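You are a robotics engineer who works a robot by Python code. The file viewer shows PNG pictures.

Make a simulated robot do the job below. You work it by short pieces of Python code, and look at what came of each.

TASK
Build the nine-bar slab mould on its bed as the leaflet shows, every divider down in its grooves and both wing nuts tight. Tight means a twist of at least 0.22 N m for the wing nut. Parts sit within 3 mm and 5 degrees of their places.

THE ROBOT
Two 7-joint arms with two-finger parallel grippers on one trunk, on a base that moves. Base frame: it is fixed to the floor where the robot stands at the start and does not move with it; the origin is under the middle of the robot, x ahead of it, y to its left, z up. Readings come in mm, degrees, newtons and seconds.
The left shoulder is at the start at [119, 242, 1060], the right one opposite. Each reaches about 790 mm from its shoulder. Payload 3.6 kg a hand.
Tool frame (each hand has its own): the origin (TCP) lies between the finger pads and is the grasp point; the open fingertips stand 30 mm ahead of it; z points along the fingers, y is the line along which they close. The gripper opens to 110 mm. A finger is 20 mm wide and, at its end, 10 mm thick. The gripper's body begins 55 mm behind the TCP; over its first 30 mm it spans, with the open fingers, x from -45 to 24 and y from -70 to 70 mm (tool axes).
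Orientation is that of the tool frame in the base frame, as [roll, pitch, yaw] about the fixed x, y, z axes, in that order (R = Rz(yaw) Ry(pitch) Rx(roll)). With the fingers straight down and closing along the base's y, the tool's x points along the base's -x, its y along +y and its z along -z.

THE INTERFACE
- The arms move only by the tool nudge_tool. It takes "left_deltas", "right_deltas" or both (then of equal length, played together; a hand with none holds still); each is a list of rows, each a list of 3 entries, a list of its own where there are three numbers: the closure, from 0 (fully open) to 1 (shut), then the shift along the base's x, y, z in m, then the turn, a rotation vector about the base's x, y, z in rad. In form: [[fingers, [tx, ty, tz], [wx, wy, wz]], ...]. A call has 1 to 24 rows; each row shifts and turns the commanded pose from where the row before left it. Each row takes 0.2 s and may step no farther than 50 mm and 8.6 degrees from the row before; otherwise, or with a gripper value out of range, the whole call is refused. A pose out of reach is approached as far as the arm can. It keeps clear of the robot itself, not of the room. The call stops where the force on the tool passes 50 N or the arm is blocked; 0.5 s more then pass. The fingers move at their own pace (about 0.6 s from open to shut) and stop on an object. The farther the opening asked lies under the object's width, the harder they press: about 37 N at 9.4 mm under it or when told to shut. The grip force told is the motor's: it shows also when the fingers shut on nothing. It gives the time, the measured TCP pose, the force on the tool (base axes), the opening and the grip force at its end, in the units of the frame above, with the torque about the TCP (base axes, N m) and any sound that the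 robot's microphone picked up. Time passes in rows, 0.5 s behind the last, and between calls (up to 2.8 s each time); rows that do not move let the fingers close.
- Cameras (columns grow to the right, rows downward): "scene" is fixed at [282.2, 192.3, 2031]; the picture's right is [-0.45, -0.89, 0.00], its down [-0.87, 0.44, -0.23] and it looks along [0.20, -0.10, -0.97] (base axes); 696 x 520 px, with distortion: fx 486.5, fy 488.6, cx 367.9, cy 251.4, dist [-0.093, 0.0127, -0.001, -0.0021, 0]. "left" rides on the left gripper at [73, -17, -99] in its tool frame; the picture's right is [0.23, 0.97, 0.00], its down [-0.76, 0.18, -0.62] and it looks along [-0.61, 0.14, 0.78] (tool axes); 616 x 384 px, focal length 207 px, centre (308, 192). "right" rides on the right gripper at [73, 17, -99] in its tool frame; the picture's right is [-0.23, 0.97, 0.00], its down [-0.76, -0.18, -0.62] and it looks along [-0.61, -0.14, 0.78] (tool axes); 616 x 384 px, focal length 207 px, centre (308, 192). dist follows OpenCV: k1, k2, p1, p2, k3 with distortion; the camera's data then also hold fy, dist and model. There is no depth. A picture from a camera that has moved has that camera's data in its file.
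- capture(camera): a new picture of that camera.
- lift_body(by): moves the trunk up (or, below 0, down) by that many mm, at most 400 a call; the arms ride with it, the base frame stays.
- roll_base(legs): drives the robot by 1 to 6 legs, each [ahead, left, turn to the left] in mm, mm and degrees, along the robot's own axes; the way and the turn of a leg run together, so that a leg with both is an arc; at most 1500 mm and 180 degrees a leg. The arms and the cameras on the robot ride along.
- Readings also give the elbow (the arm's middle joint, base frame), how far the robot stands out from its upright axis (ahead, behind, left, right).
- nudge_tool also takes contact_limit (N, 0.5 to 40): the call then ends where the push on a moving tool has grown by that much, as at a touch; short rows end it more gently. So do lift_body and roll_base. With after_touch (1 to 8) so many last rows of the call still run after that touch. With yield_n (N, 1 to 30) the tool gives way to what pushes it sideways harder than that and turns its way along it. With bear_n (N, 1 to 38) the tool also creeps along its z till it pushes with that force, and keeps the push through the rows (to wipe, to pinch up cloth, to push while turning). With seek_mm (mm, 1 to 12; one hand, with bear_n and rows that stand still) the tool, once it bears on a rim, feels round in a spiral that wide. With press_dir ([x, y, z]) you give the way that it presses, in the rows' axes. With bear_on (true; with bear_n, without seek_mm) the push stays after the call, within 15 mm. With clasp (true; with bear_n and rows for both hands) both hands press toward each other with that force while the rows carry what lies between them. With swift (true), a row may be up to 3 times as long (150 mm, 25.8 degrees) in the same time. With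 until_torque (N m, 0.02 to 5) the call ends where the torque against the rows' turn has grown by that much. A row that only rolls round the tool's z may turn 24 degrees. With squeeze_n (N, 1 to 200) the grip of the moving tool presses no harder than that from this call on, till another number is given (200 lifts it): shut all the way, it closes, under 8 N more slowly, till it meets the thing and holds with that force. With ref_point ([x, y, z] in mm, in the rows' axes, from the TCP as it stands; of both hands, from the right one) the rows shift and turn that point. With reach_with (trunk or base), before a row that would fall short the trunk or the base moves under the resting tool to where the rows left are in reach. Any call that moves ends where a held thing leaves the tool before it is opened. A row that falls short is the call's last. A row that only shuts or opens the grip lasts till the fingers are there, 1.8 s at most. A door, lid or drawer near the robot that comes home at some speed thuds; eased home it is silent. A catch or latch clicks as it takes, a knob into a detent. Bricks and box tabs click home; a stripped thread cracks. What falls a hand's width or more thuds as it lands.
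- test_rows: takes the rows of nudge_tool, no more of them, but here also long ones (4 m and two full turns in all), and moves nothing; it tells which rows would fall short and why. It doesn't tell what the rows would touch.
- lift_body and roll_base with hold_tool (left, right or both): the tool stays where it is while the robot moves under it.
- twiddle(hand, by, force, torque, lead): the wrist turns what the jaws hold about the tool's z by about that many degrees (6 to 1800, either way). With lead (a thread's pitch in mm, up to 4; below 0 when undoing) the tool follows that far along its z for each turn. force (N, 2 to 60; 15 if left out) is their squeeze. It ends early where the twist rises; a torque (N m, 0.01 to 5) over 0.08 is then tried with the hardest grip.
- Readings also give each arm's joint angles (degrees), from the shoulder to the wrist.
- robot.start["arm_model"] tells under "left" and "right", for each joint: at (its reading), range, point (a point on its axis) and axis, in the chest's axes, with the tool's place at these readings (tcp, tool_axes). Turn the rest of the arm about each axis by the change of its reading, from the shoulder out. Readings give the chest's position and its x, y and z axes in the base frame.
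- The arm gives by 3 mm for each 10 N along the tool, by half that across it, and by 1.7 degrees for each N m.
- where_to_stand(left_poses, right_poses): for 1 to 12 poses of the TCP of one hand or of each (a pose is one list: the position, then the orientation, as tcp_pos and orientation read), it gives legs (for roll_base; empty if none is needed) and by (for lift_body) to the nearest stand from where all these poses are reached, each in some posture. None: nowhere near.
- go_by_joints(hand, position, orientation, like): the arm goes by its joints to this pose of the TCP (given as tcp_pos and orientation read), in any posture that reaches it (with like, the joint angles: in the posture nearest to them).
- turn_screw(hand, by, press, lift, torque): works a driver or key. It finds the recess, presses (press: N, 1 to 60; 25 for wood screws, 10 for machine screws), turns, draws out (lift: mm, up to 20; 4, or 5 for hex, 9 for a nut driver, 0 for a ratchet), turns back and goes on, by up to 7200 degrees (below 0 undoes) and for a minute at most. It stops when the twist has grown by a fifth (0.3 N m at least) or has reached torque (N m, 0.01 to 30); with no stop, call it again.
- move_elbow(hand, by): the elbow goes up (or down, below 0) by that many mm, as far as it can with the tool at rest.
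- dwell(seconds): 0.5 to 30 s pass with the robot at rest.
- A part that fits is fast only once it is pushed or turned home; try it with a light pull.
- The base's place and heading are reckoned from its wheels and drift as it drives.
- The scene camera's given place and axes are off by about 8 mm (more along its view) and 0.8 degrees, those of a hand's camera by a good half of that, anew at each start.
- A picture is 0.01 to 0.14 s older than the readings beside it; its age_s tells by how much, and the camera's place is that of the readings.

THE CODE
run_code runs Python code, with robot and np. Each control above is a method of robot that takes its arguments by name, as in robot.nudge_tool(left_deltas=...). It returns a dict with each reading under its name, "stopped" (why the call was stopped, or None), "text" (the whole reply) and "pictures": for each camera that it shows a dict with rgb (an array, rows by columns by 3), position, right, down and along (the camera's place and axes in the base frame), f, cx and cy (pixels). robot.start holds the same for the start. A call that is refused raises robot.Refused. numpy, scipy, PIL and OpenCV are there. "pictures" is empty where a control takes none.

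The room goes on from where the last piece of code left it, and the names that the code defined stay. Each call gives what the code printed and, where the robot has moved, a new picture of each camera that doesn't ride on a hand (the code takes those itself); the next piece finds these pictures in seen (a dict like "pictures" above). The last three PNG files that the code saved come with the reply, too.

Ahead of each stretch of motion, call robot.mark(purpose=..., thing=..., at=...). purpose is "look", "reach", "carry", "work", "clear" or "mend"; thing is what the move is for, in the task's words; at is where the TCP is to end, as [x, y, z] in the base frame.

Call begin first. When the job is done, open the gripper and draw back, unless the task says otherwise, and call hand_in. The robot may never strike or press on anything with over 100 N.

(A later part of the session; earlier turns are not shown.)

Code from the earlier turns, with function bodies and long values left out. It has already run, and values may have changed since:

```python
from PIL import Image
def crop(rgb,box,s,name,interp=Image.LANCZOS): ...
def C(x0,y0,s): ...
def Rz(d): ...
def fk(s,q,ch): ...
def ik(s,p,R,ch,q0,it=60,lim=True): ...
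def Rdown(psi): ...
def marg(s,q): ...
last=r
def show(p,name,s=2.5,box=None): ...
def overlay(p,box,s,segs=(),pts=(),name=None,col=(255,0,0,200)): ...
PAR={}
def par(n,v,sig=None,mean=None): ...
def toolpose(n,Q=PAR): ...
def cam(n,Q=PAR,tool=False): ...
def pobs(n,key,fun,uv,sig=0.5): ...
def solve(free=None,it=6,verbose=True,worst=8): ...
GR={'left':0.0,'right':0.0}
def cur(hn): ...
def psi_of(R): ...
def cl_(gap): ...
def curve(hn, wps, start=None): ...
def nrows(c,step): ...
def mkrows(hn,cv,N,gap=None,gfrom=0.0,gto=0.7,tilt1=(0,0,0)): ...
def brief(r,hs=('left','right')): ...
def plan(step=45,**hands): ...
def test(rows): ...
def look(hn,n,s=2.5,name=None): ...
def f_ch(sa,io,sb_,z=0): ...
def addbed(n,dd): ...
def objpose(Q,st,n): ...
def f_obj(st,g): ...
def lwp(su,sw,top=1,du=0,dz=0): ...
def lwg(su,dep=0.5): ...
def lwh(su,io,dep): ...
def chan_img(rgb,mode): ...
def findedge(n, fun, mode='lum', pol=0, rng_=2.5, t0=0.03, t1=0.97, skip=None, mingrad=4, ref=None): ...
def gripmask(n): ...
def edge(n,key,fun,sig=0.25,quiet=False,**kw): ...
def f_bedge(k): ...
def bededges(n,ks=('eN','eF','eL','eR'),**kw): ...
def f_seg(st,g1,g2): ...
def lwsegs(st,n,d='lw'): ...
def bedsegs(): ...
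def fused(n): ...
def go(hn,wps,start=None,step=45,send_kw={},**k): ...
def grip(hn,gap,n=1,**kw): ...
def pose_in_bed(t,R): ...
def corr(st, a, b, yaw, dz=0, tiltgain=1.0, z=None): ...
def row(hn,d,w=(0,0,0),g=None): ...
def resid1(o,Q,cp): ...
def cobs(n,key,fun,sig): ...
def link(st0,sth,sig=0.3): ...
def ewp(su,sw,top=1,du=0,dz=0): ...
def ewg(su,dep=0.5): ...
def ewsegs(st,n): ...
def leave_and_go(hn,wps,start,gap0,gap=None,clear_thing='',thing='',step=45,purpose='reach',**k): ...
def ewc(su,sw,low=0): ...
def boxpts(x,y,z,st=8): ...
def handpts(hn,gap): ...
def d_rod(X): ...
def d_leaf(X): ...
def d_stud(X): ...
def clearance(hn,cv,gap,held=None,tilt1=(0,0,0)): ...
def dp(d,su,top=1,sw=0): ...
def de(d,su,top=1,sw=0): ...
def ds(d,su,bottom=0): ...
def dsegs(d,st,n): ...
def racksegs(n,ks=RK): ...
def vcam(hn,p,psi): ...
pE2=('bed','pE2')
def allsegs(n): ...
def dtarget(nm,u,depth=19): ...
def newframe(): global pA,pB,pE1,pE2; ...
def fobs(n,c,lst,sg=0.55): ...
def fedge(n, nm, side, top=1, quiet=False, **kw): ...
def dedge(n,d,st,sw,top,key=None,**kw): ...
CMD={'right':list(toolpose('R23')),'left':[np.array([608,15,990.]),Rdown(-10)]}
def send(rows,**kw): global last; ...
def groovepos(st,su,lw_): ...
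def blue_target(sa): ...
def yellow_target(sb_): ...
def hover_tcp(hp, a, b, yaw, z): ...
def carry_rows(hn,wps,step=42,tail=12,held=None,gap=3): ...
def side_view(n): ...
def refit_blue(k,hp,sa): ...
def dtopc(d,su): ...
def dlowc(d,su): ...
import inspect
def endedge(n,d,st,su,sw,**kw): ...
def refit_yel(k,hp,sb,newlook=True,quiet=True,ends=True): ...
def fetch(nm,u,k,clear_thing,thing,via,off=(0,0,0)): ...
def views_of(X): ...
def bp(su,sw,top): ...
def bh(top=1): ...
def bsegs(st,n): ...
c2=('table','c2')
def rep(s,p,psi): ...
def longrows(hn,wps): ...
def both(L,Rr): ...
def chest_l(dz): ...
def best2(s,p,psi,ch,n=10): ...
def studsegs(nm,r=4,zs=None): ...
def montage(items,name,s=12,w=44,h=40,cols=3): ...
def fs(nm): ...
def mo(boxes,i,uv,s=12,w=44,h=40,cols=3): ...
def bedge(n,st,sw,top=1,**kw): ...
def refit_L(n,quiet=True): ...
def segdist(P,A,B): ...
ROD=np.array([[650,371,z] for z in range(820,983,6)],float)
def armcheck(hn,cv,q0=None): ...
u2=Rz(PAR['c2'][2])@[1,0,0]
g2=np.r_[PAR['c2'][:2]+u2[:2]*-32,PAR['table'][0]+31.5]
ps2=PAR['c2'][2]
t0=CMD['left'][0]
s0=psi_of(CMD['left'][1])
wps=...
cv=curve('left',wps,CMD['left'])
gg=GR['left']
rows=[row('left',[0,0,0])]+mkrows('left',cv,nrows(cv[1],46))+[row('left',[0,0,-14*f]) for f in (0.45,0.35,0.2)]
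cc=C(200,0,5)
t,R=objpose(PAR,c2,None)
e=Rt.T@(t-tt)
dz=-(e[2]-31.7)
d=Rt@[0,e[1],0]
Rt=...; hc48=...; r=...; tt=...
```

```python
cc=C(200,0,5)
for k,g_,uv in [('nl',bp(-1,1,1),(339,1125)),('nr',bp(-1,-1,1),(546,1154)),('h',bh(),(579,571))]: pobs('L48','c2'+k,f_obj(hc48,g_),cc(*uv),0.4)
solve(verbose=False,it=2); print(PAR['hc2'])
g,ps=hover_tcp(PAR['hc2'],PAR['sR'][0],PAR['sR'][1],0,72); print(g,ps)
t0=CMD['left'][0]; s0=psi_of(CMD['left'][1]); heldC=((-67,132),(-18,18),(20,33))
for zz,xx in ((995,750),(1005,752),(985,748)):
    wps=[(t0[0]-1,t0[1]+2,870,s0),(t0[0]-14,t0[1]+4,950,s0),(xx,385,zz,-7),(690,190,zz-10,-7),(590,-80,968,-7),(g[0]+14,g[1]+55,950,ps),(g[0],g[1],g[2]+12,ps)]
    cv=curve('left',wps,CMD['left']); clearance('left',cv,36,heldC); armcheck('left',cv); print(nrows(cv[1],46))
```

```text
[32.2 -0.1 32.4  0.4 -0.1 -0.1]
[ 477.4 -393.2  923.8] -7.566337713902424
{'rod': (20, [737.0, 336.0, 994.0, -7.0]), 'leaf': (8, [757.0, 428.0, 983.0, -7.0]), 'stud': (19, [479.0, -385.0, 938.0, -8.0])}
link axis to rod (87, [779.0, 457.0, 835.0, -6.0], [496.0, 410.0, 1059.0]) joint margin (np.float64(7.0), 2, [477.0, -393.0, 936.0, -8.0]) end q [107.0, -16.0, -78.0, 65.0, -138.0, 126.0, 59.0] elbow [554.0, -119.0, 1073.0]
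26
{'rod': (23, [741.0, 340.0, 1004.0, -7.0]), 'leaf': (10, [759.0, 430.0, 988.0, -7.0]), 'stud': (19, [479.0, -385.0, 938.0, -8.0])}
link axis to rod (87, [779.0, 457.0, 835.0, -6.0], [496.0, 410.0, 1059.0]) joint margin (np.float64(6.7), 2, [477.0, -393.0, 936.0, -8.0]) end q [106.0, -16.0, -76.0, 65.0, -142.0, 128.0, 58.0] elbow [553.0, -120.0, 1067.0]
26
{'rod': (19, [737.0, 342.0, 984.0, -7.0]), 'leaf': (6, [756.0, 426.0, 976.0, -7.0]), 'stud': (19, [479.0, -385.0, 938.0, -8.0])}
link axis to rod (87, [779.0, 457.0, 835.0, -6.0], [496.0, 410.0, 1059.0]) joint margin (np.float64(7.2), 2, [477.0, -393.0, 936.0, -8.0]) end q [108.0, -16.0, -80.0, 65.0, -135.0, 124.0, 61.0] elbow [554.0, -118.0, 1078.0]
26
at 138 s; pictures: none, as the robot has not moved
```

```python
for w2,w3,w4 in (((760,462,950,-14),(738,405,995,-40),(700,220,990,-40)),((757,464,955,-14),(735,410,1005,-45),(700,220,995,-42)),((755,466,960,-10),(725,410,1025,-30),(690,220,1010,-32)),((755,466,950,-16),(735,420,985,-50),(705,230,980,-50))):
    wps=[(t0[0]-1,t0[1]+2,868,s0),w2,w3,w4,(590,-80,965,-20),(g[0]+14,g[1]+55,950,ps),(g[0],g[1],g[2]+12,ps)]
    cv=curve('left',wps,CMD['left']); clearance('left',cv,36,heldC); armcheck('left',cv); print(nrows(cv[1],46))
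```

```text
{'rod': (8, [723.0, 335.0, 994.0, -40.0]), 'leaf': (10, [755.0, 459.0, 963.0, -18.0]), 'stud': (20, [479.0, -384.0, 938.0, -8.0])}
link axis to rod (87, [779.0, 457.0, 835.0, -6.0], [496.0, 410.0, 1059.0]) joint margin (np.float64(5.8), 2, [477.0, -393.0, 936.0, -8.0]) end q [102.0, -17.0, -72.0, 65.0, -152.0, 135.0, 53.0] elbow [549.0, -123.0, 1052.0]
27
{'rod': (7, [722.0, 340.0, 1002.0, -44.0]), 'leaf': (16, [753.0, 462.0, 967.0, -18.0]), 'stud': (20, [480.0, -384.0, 939.0, -8.0])}
link axis to rod (87, [779.0, 457.0, 835.0, -6.0], [496.0, 410.0, 1059.0]) joint margin (np.float64(5.5), 2, [477.0, -393.0, 936.0, -8.0]) end q [102.0, -18.0, -70.0, 65.0, -154.0, 136.0, 52.0] elbow [548.0, -123.0, 1048.0]
28
{'rod': (3, [711.0, 343.0, 1022.0, -31.0]), 'leaf': (27, [748.0, 462.0, 979.0, -13.0]), 'stud': (19, [479.0, -385.0, 938.0, -8.0])}
link axis to rod (87, [779.0, 457.0, 835.0, -6.0], [496.0, 410.0, 1059.0]) joint margin (np.float64(5.4), 2, [477.0, -393.0, 936.0, -8.0]) end q [101.0, -18.0, -70.0, 65.0, -155.0, 137.0, 51.0] elbow [548.0, -124.0, 1047.0]
27
{'rod': (10, [721.0, 331.0, 983.0, -50.0]), 'leaf': (13, [752.0, 465.0, 957.0, -19.0]), 'stud': (20, [480.0, -384.0, 939.0, -8.0])}
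link axis to rod (87, [779.0, 457.0, 835.0, -6.0], [496.0, 410.0, 1059.0]) joint margin (np.float64(5.8), 2, [477.0, -393.0, 936.0, -8.0]) end q [102.0, -17.0, -71.0, 65.0, -152.0, 135.0, 53.0] elbow [549.0, -123.0, 1052.0]
29
at 138 s; pictures: none, as the robot has not moved
```

```python
from scipy.optimize import minimize
ptsC=np.vstack([boxpts(*heldC,st=12),handpts('left',36)[::7]])
def minclr(cv,pts,step=10):
    Y,c,tilt=cv; m=1e9
    for i in range(0,len(Y)*2//3,step):
        X=pts@Rdown(Y[i,3]).T+Y[i,:3]; m=min(m,d_rod(X).min(),d_leaf(X).min()+(max(0,900-Y[i,2])*0.5))
    return m
def mk(v): return [(t0[0]-1,t0[1]+2,868,s0),tuple(v[0:4]),tuple(v[4:8]),tuple(v[8:12]),(590,-80,965,(v[11]-7)/2),(g[0]+14,g[1]+55,950,ps),(g[0],g[1],g[2]+12,ps)]
def cost(v):
    cv=curve('left',mk(v),CMD['left']); return -min(minclr(cv,ptsC),36)+0.03*cv[1][-1]+0.5*sum(max(0,v[i]-1010) for i in (2,6,10))
bestv=None
for v0 in ([755,475,960,-10,748,420,1005,-40,735,260,995,-45],[750,485,965,5,745,400,1005,30,720,240,995,20]):
    rr=minimize(cost,np.array(v0,float),method='Powell',options=dict(maxfev=700,xtol=0.5,ftol=1e-3)); print(rr.fun,rr.x.round().tolist())
    cv=curve('left',mk(rr.x),CMD['left']); clearance('left',cv,36,heldC); armcheck('left',cv); print(cv[1][-1],nrows(cv[1],46))
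    if bestv is None or rr.fun<bestv[0]: bestv=(rr.fun,rr.x)
```

```text
-0.7039809062625366 [709.0, 484.0, 924.0, -14.0, 750.0, 405.0, 1010.0, -40.0, 737.0, 242.0, 997.0, -52.0]
{'rod': (34, [746.0, 331.0, 1006.0, -48.0]), 'leaf': (32, [779.0, 457.0, 835.0, -6.0]), 'stud': (20, [479.0, -384.0, 938.0, -8.0])}
link axis to rod (87, [779.0, 457.0, 835.0, -6.0], [496.0, 410.0, 1059.0]) joint margin (np.float64(-0.5), 5, [491.0, -339.0, 950.0, -8.0]) end q [98.0, -19.0, -66.0, 65.0, -164.0, 143.0, 46.0] elbow [543.0, -126.0, 1035.0]
1129.6345861310467 28
-2.996927055713215 [733.0, 477.0, 963.0, 5.0, 757.0, 399.0, 1007.0, 25.0, 719.0, 230.0, 1000.0, 47.0]
{'rod': (35, [757.0, 387.0, 1007.0, 27.0]), 'leaf': (32, [779.0, 457.0, 835.0, -6.0]), 'stud': (19, [479.0, -385.0, 938.0, -8.0])}
link axis to rod (87, [779.0, 457.0, 835.0, -6.0], [496.0, 410.0, 1059.0]) joint margin (np.float64(7.4), 2, [477.0, -393.0, 936.0, -8.0]) end q [109.0, -16.0, -81.0, 65.0, -133.0, 123.0, 62.0] elbow [555.0, -118.0, 1082.0]
1099.4983250667713 27
at 138 s; pictures: none, as the robot has not moved
```

```python
wps=mk([738,475,960,5,757,399,1007,25,720,230,1000,40]); wps[-1]=(g[0],g[1],g[2],ps)
rows=carry_rows('left',wps,step=48,held=heldC,gap=36)
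r=test(rows)
if 'every row' in r['text']:
    robot.mark(purpose='carry',thing='clamp bar',at=g.round().tolist()); r=send(rows)
    look('left','L49'); look('right','R49'); hc49=('hand','hc2','L49')
    overlay(cam('L49'),(0,0,616,384),2.6,bsegs(hc49,None)+allsegs('L49')+studsegs('sL')+studsegs('sR'),name='b.png')
    overlay(cam('L49'),(200,0,440,260),5,bsegs(hc49,None)+studsegs('sR'),name='a.png')
    overlay(cam('R49'),(90,160,240,300),8,bsegs(hc49,None)+studsegs('sR'),name='c.png')
```

```text
{'rod': (35, [756.0, 384.0, 1007.0, 27.0]), 'leaf': (32, [779.0, 457.0, 835.0, -6.0]), 'stud': (19, [479.0, -385.0, 938.0, -8.0])}
29 rows: every row is in reach
t 144.6 stopped: None
left [479.1, -393.8, 922.0] [-179.9, -0.1, -7.6] F [0.9, -0.1, -0.6] T [0.0, 0.03, 0.02] gap 35.2 37.0 
     q [106.8, -15.6, -81.0, 65.3, -134.9, 121.8, 61.8] elb [556.3, -117.1, 1073.1]
  | left joints allow a turn about the tool's z of: [240.0, -120.0]
chest [220.8, -70.8, 1068.7] [137.4, -20.9, -30.5]
left meas-cmd [ 1.7 -0.6 -1.8] [0.09, -0.11, -0.03]
at 145 s; pictures: scene, b.png, a.png, c.png
```

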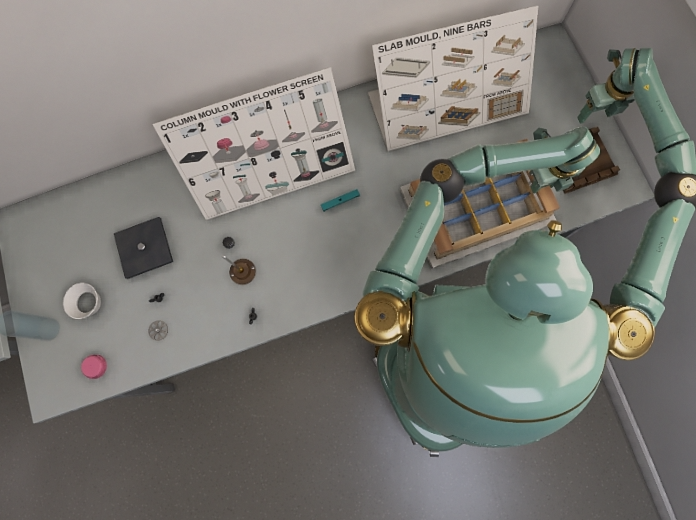

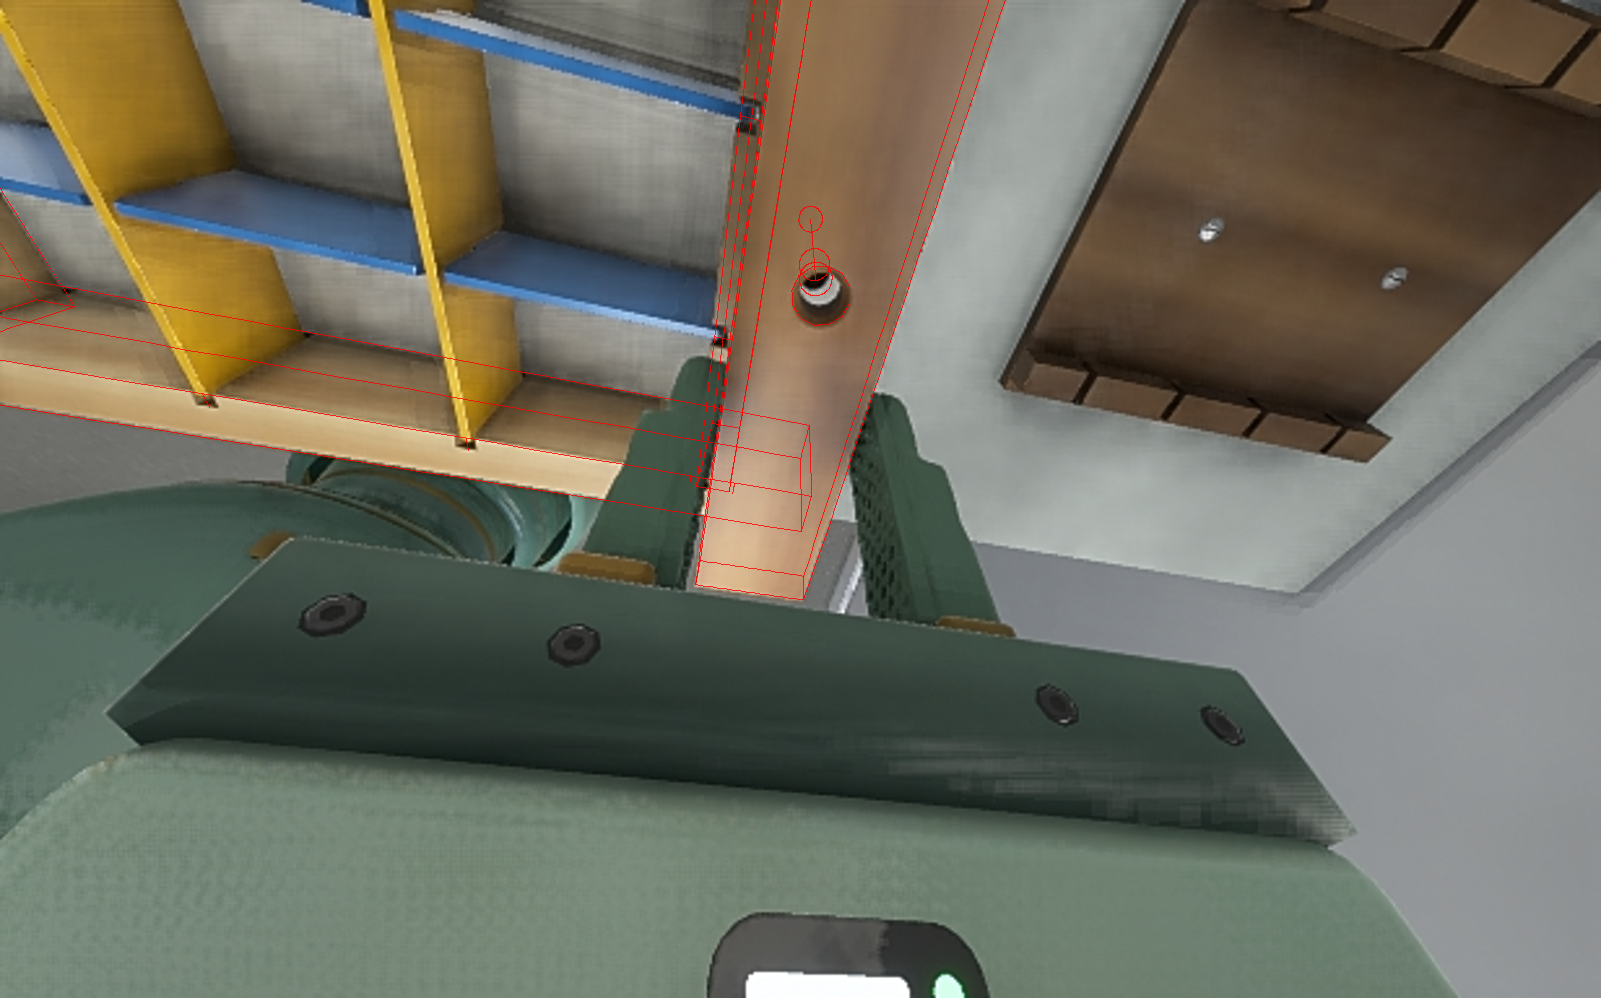

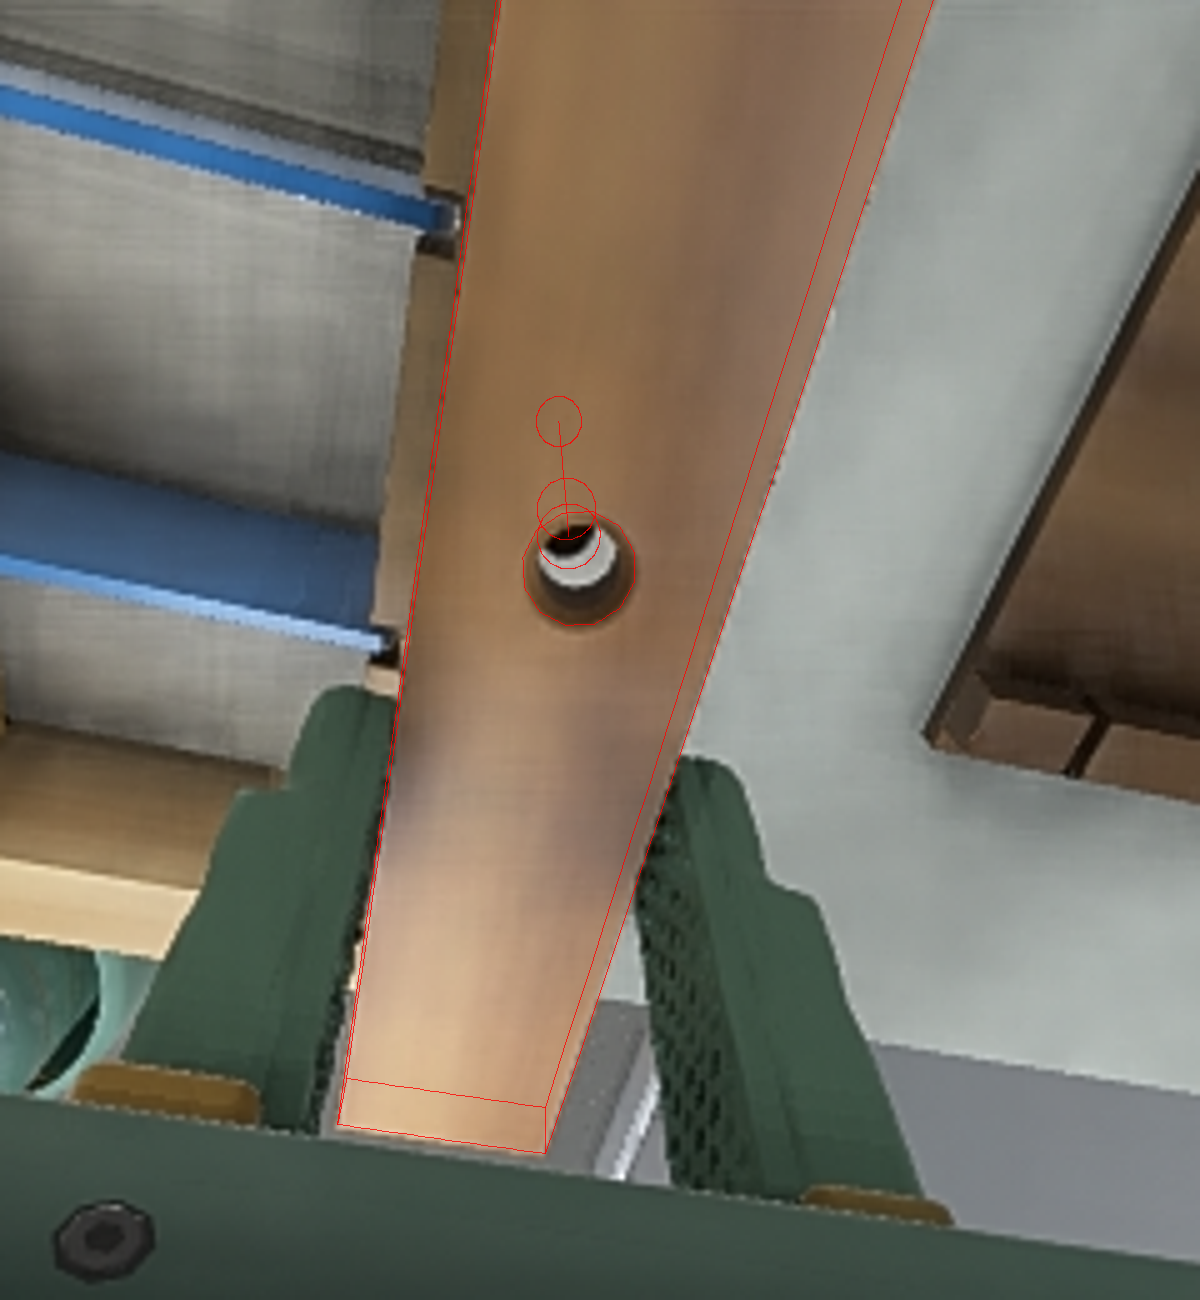

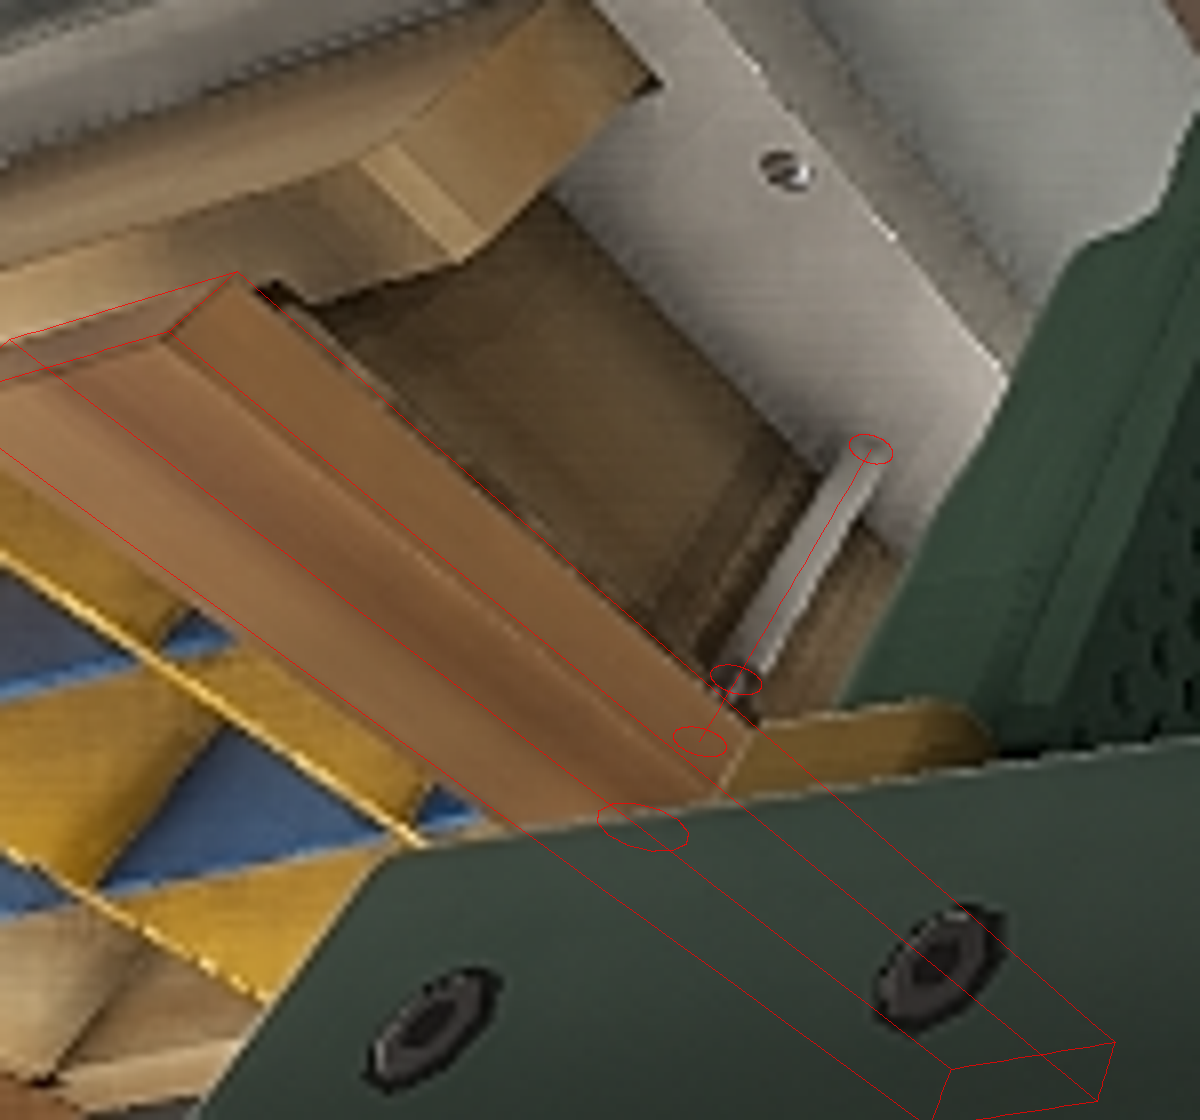

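```python
n='L49'
fedge(n,'A',1,t0=0.15,t1=0.85); edge(n,'E2in',f_seg(pE2,ewp(-1,-1,1),ewp(1,-1,1)),mode='wood',ref=objpose(PAR,pE2,None)[1]@[0,1,0.],t0=0.1,t1=0.9)
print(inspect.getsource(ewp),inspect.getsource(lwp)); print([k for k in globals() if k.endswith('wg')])
solve(verbose=False,it=3)
print(pose_in_bed(*objpose(PAR,hc49,None)).round(2).tolist(),PAR['sR'],PAR['v_L49'],toolpose('L49')[0]-CMD['left'][0])
overlay(cam(n),(295,90,335,135),24,bsegs(hc49,None)+studsegs('sR',4,(PAR['sR'][2]-1,))+studsegs('sR',3,(PAR['sR'][2],)),name='a.png')
overlay(cam(n),(0,0,310,220),5,allsegs(n),name='b.png')
```

```text
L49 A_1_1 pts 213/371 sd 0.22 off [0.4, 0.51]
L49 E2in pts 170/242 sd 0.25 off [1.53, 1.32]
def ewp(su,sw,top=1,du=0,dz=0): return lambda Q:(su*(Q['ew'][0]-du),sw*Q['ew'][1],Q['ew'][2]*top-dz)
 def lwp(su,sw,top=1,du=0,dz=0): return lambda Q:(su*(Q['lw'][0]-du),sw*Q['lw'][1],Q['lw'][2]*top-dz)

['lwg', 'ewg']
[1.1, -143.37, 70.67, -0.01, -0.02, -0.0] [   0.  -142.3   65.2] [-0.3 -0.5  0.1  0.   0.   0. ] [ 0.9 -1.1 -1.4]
at 145 s; pictures: a.png, b.png
```

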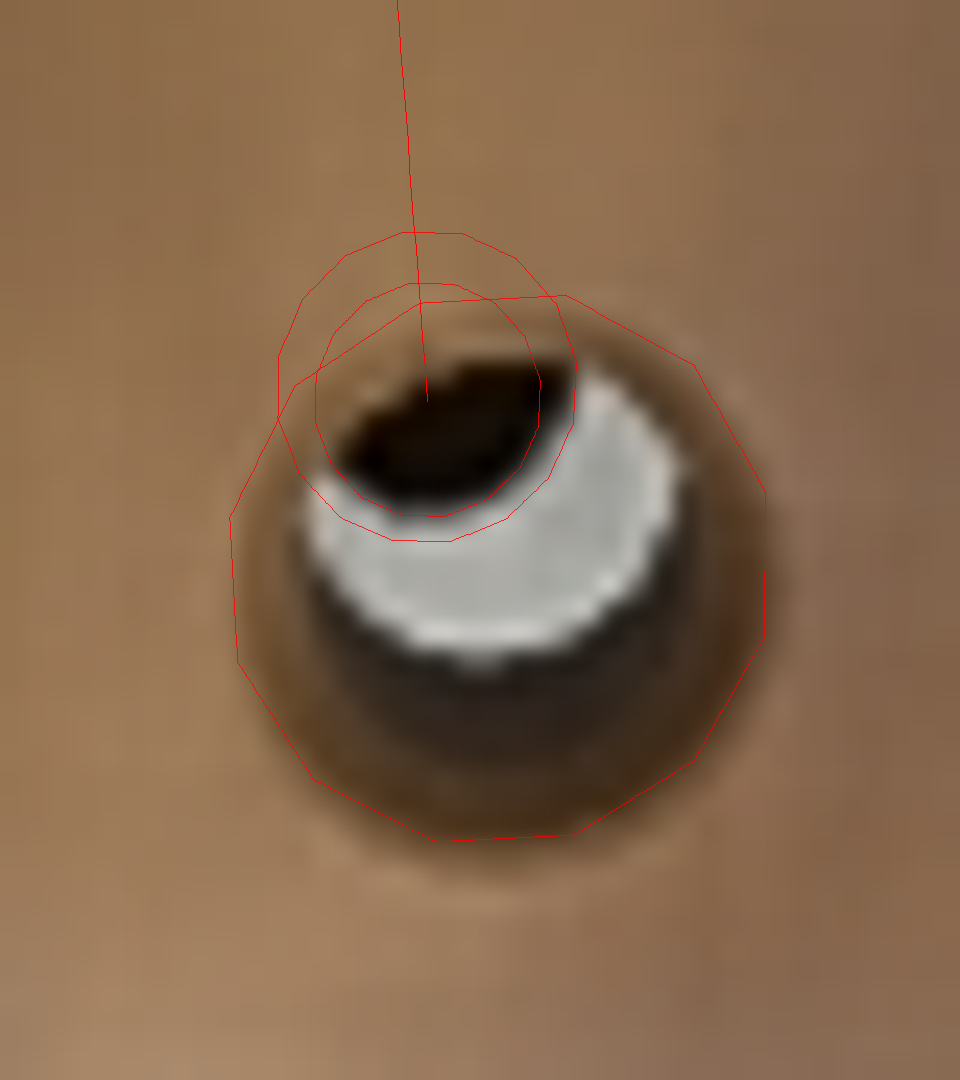

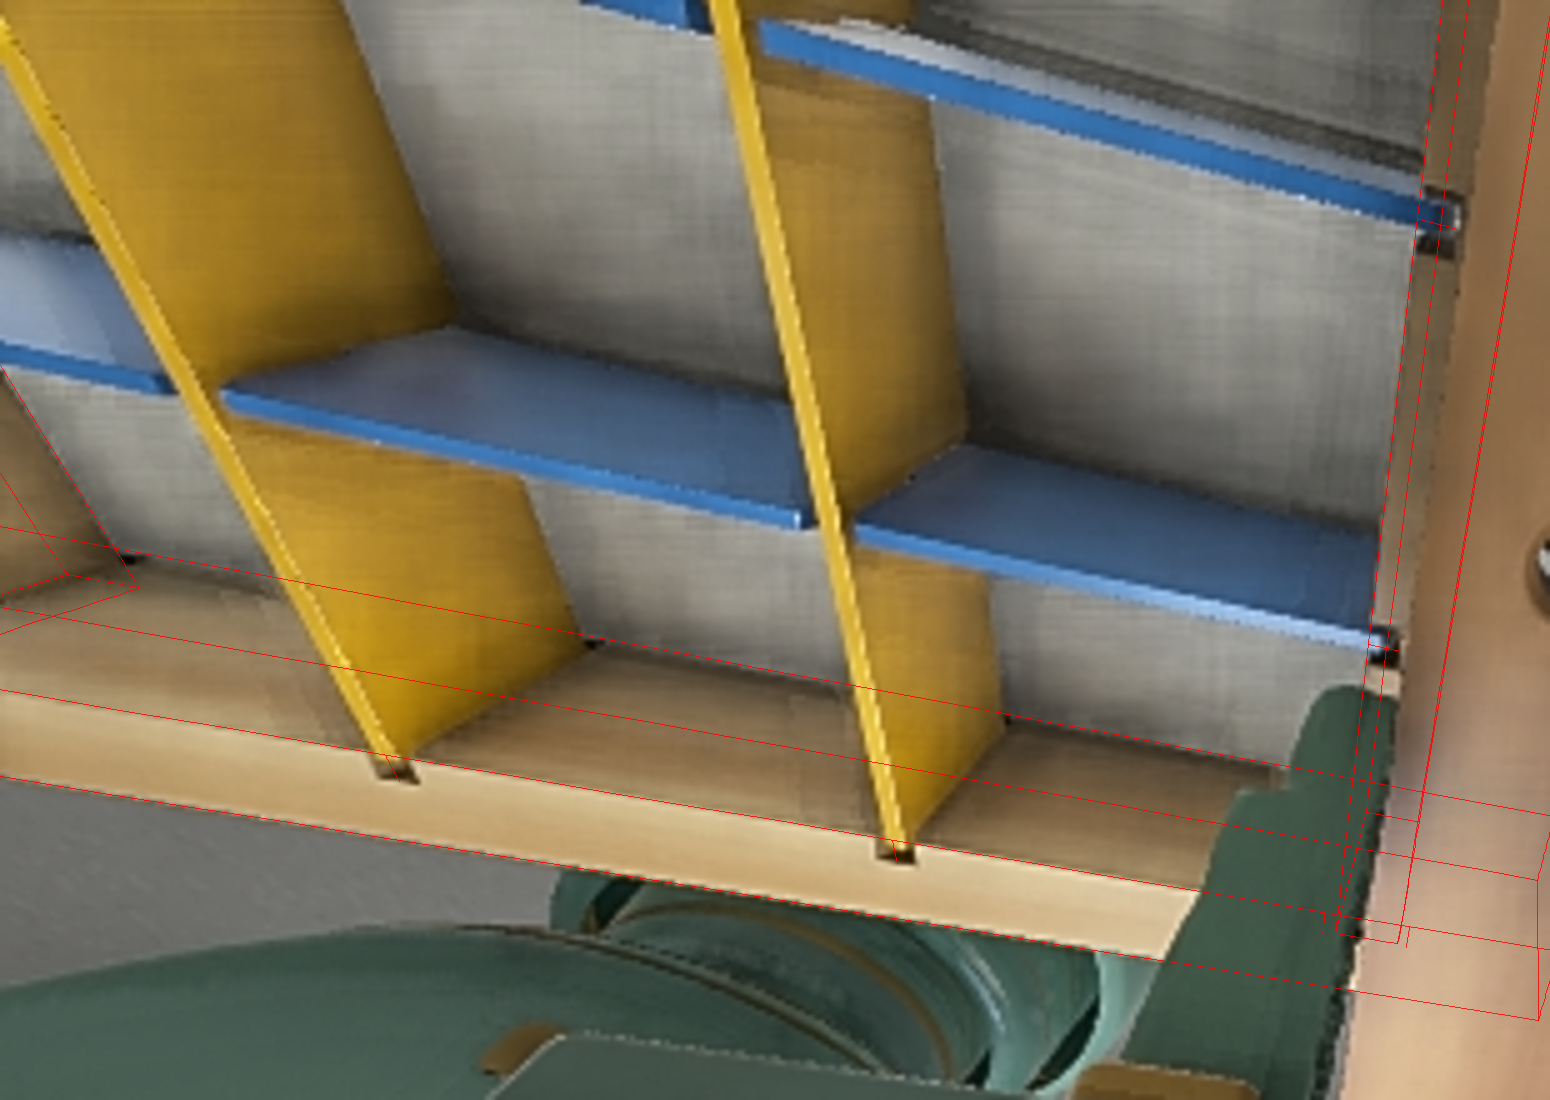

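```python
d=Rz(PAR['bed'][3])@[-0.4,0.9,-2.5]; print(d)
rows=[row('left',d)]+[row('left',[0,0,-2.5])]*4+[row('left',[0,0,-4])]*2+[row('left',[0,0,-2])]*5
r=send({'left':rows},contact_limit=4)
n='L50'; look('left',n); look('right','R50'); hc50=('hand','hc2',n)
fedge(n,'A',1,t0=0.15,t1=0.85); solve(verbose=False,it=3)
print(pose_in_bed(*objpose(PAR,hc50,None)).round(2).tolist())
overlay(cam(n),(200,0,440,260),5,bsegs(hc50,None)+studsegs('sR'),name='a.png')
overlay(cam('R50'),(90,160,240,300),8,bsegs(hc50,None)+studsegs('sR'),name='c.png')
```

```text
[-0.3  0.9 -2.5]
t 147.4 stopped: stopped in row 12 (left hand): the force on the tool changed by as much as was asked; the commanded pose now lies on the row's line, as far along as the tool got
left [477.5, -394.1, 898.6] [-179.9, -0.1, -7.6] F [0.0, -0.3, -0.5] T [0.0, 0.01, 0.06] gap 35.2 37.1 
     q [103.7, -15.2, -82.2, 66.6, -135.9, 119.4, 63.8] elb [556.3, -114.9, 1056.8]
  | left joints allow a turn about the tool's z of: [240.0, -120.0]
  | stopped in row 12 (left hand): the force on the tool changed by as much as was asked; the commanded pose now lies on the row's line, as far along as the tool got
chest [220.8, -70.7, 1068.6] [137.4, -20.9, -30.5]
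left meas-cmd [ 0.4 -1.9  0. ] [0.09, -0.11, -0.03]
L50 A_1_1 pts 206/364 sd 0.23 off [0.24, 0.23]
[-0.11, -142.53, 46.09, -0.01, -0.06, -0.03]
at 147 s; pictures: scene, a.png, c.png
```

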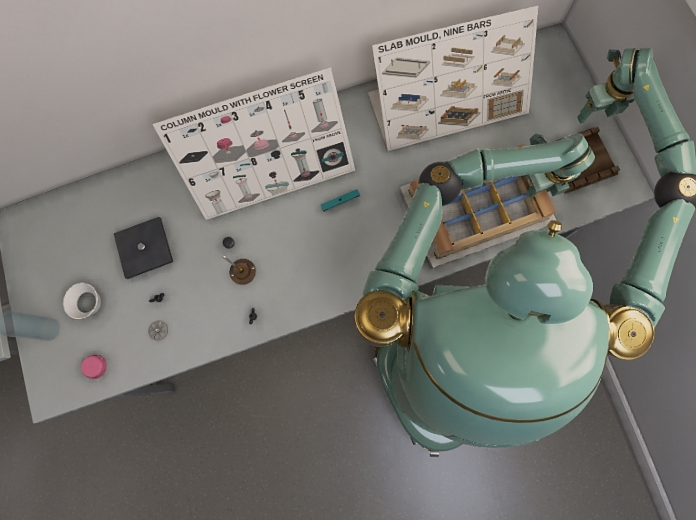

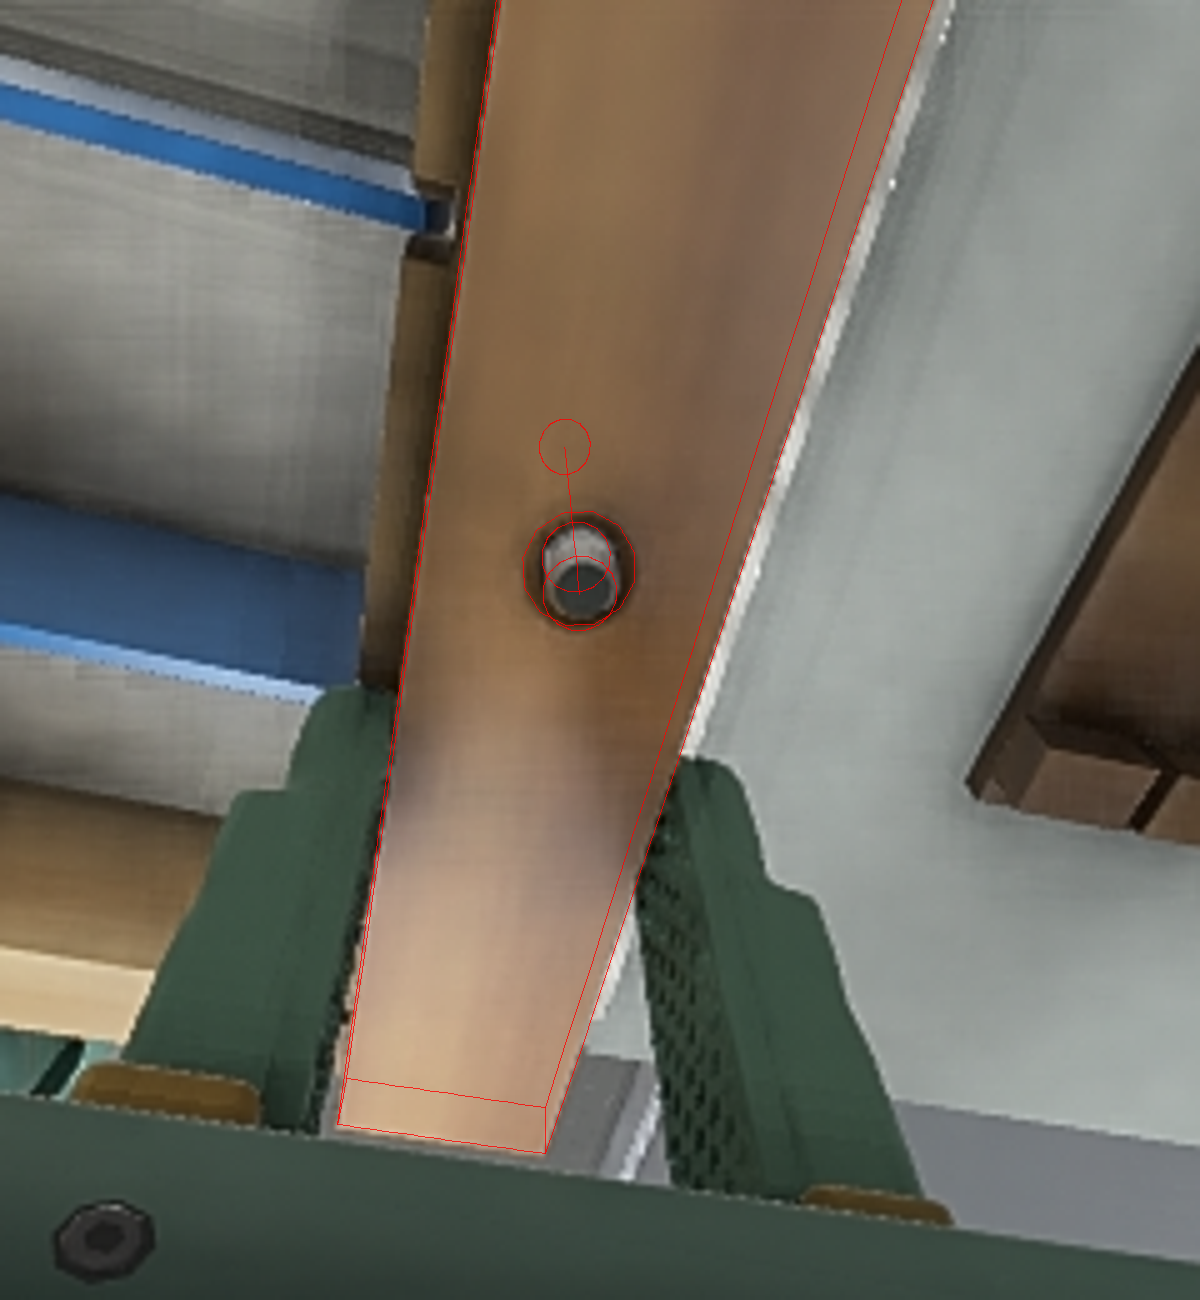

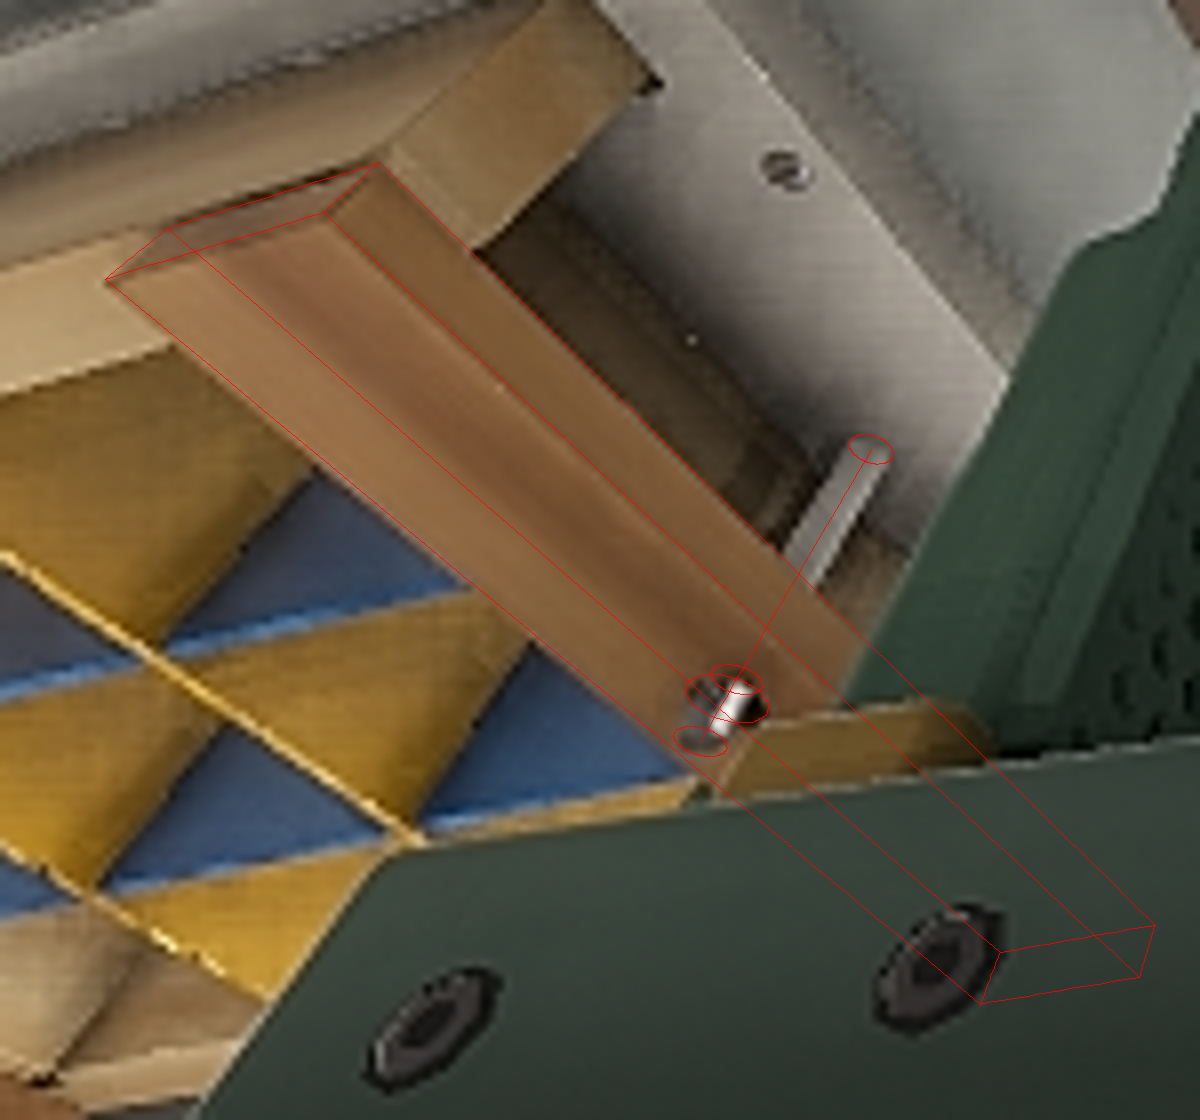

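```python
N1=np.array([528,391,812.]); N2=np.array([675,587,812.])
b1_=montage([(n,N1,[]) for n in ('L17','L18','L19','L12','L13','L42')],'a.png',s=5,w=104,h=90)
b2_=montage([(n,N2,[]) for n in ('L12','L13','L14','L17','L18','L7')],'b.png',s=5,w=104,h=90)
print(b1_,b2_)
for n in ('L12','L13','L17','L18'): print(n,cam(n)['position'],psi_of(toolpose(n)[1]))
```

```text
[(np.int64(71), np.int64(4), np.int64(175), np.int64(94)), (np.int64(-2), np.int64(-4), np.int64(102), np.int64(86)), (np.int64(-6), np.int64(-7), np.int64(98), np.int64(83)), (np.int64(303), np.int64(161), np.int64(407), np.int64(251)), (np.int64(317), np.int64(193), np.int64(421), np.int64(283)), (np.int64(-11), np.int64(99), np.int64(93), np.int64(189))] [(np.int64(108), np.int64(10), np.int64(212), np.int64(100)), (np.int64(50), np.int64(5), np.int64(154), np.int64(95)), (np.int64(49), np.int64(4), np.int64(153), np.int64(94)), (np.int64(283), np.int64(160), np.int64(387), np.int64(250)), (np.int64(293), np.int64(191), np.int64(397), np.int64(281)), (np.int64(-3), np.int64(160), np.int64(101), np.int64(250))]
L12 [ 705.1  472.7 1011.4] -7.056112982273645
L13 [696.3 473.7 954. ] -7.105187514580059
L17 [ 499.5  533.8 1009.4] 172.95760878993968
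L18 [507.7 530.7 952.5] 172.9381551125563
at 147 s; pictures: a.png, b.png
```

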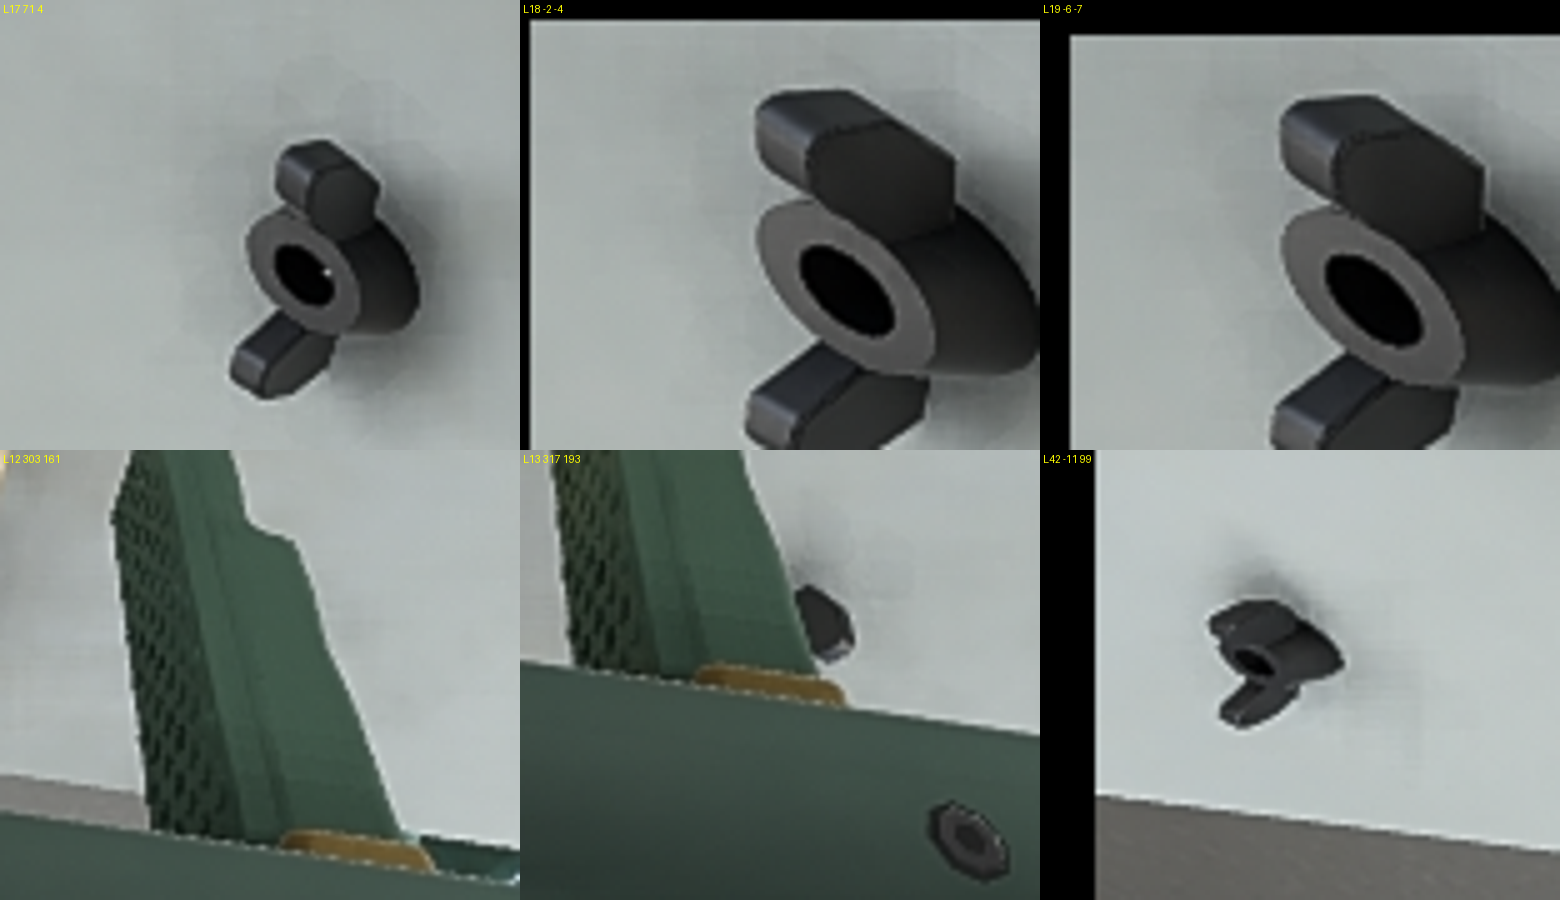

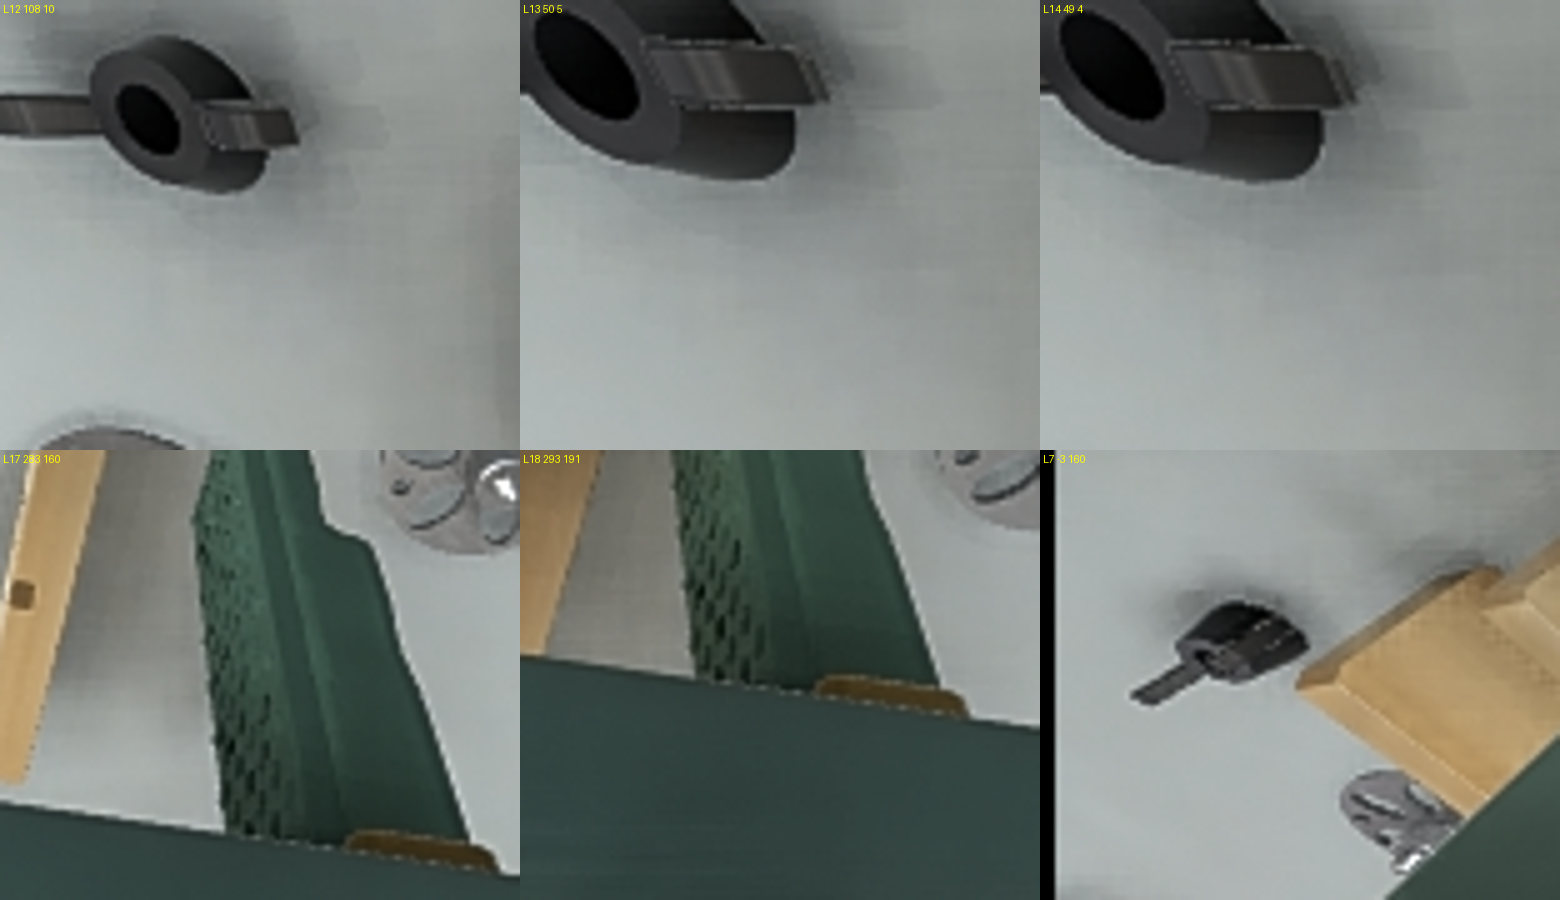

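```python
show(cam('L17'),'a.png',16,(105,20,175,95)); show(cam('L18'),'b.png',11,(30,0,130,100))
im1=crop(cam('L12')['rgb'],(80,0,180,60),12,None) if False else None
A=Image.fromarray(cam('L12')['rgb']).crop((80,0,180,60)).resize((1200,720),Image.BICUBIC); B=Image.fromarray(cam('L13')['rgb']).crop((0,0,125,55)).resize((1200,528),Image.BICUBIC)
M=Image.new('RGB',(1200,1248)); M.paste(A,(0,0)); M.paste(B,(0,720)); M=M.point(lambda v:int(255*(v/255)**0.65)); M.save('c.png')
for f in ('a.png','b.png'): Image.open(f).point(lambda v:int(255*(v/255)**0.65)).save(f)
```

```text
at 147 s; pictures: c.png, a.png, b.png
```

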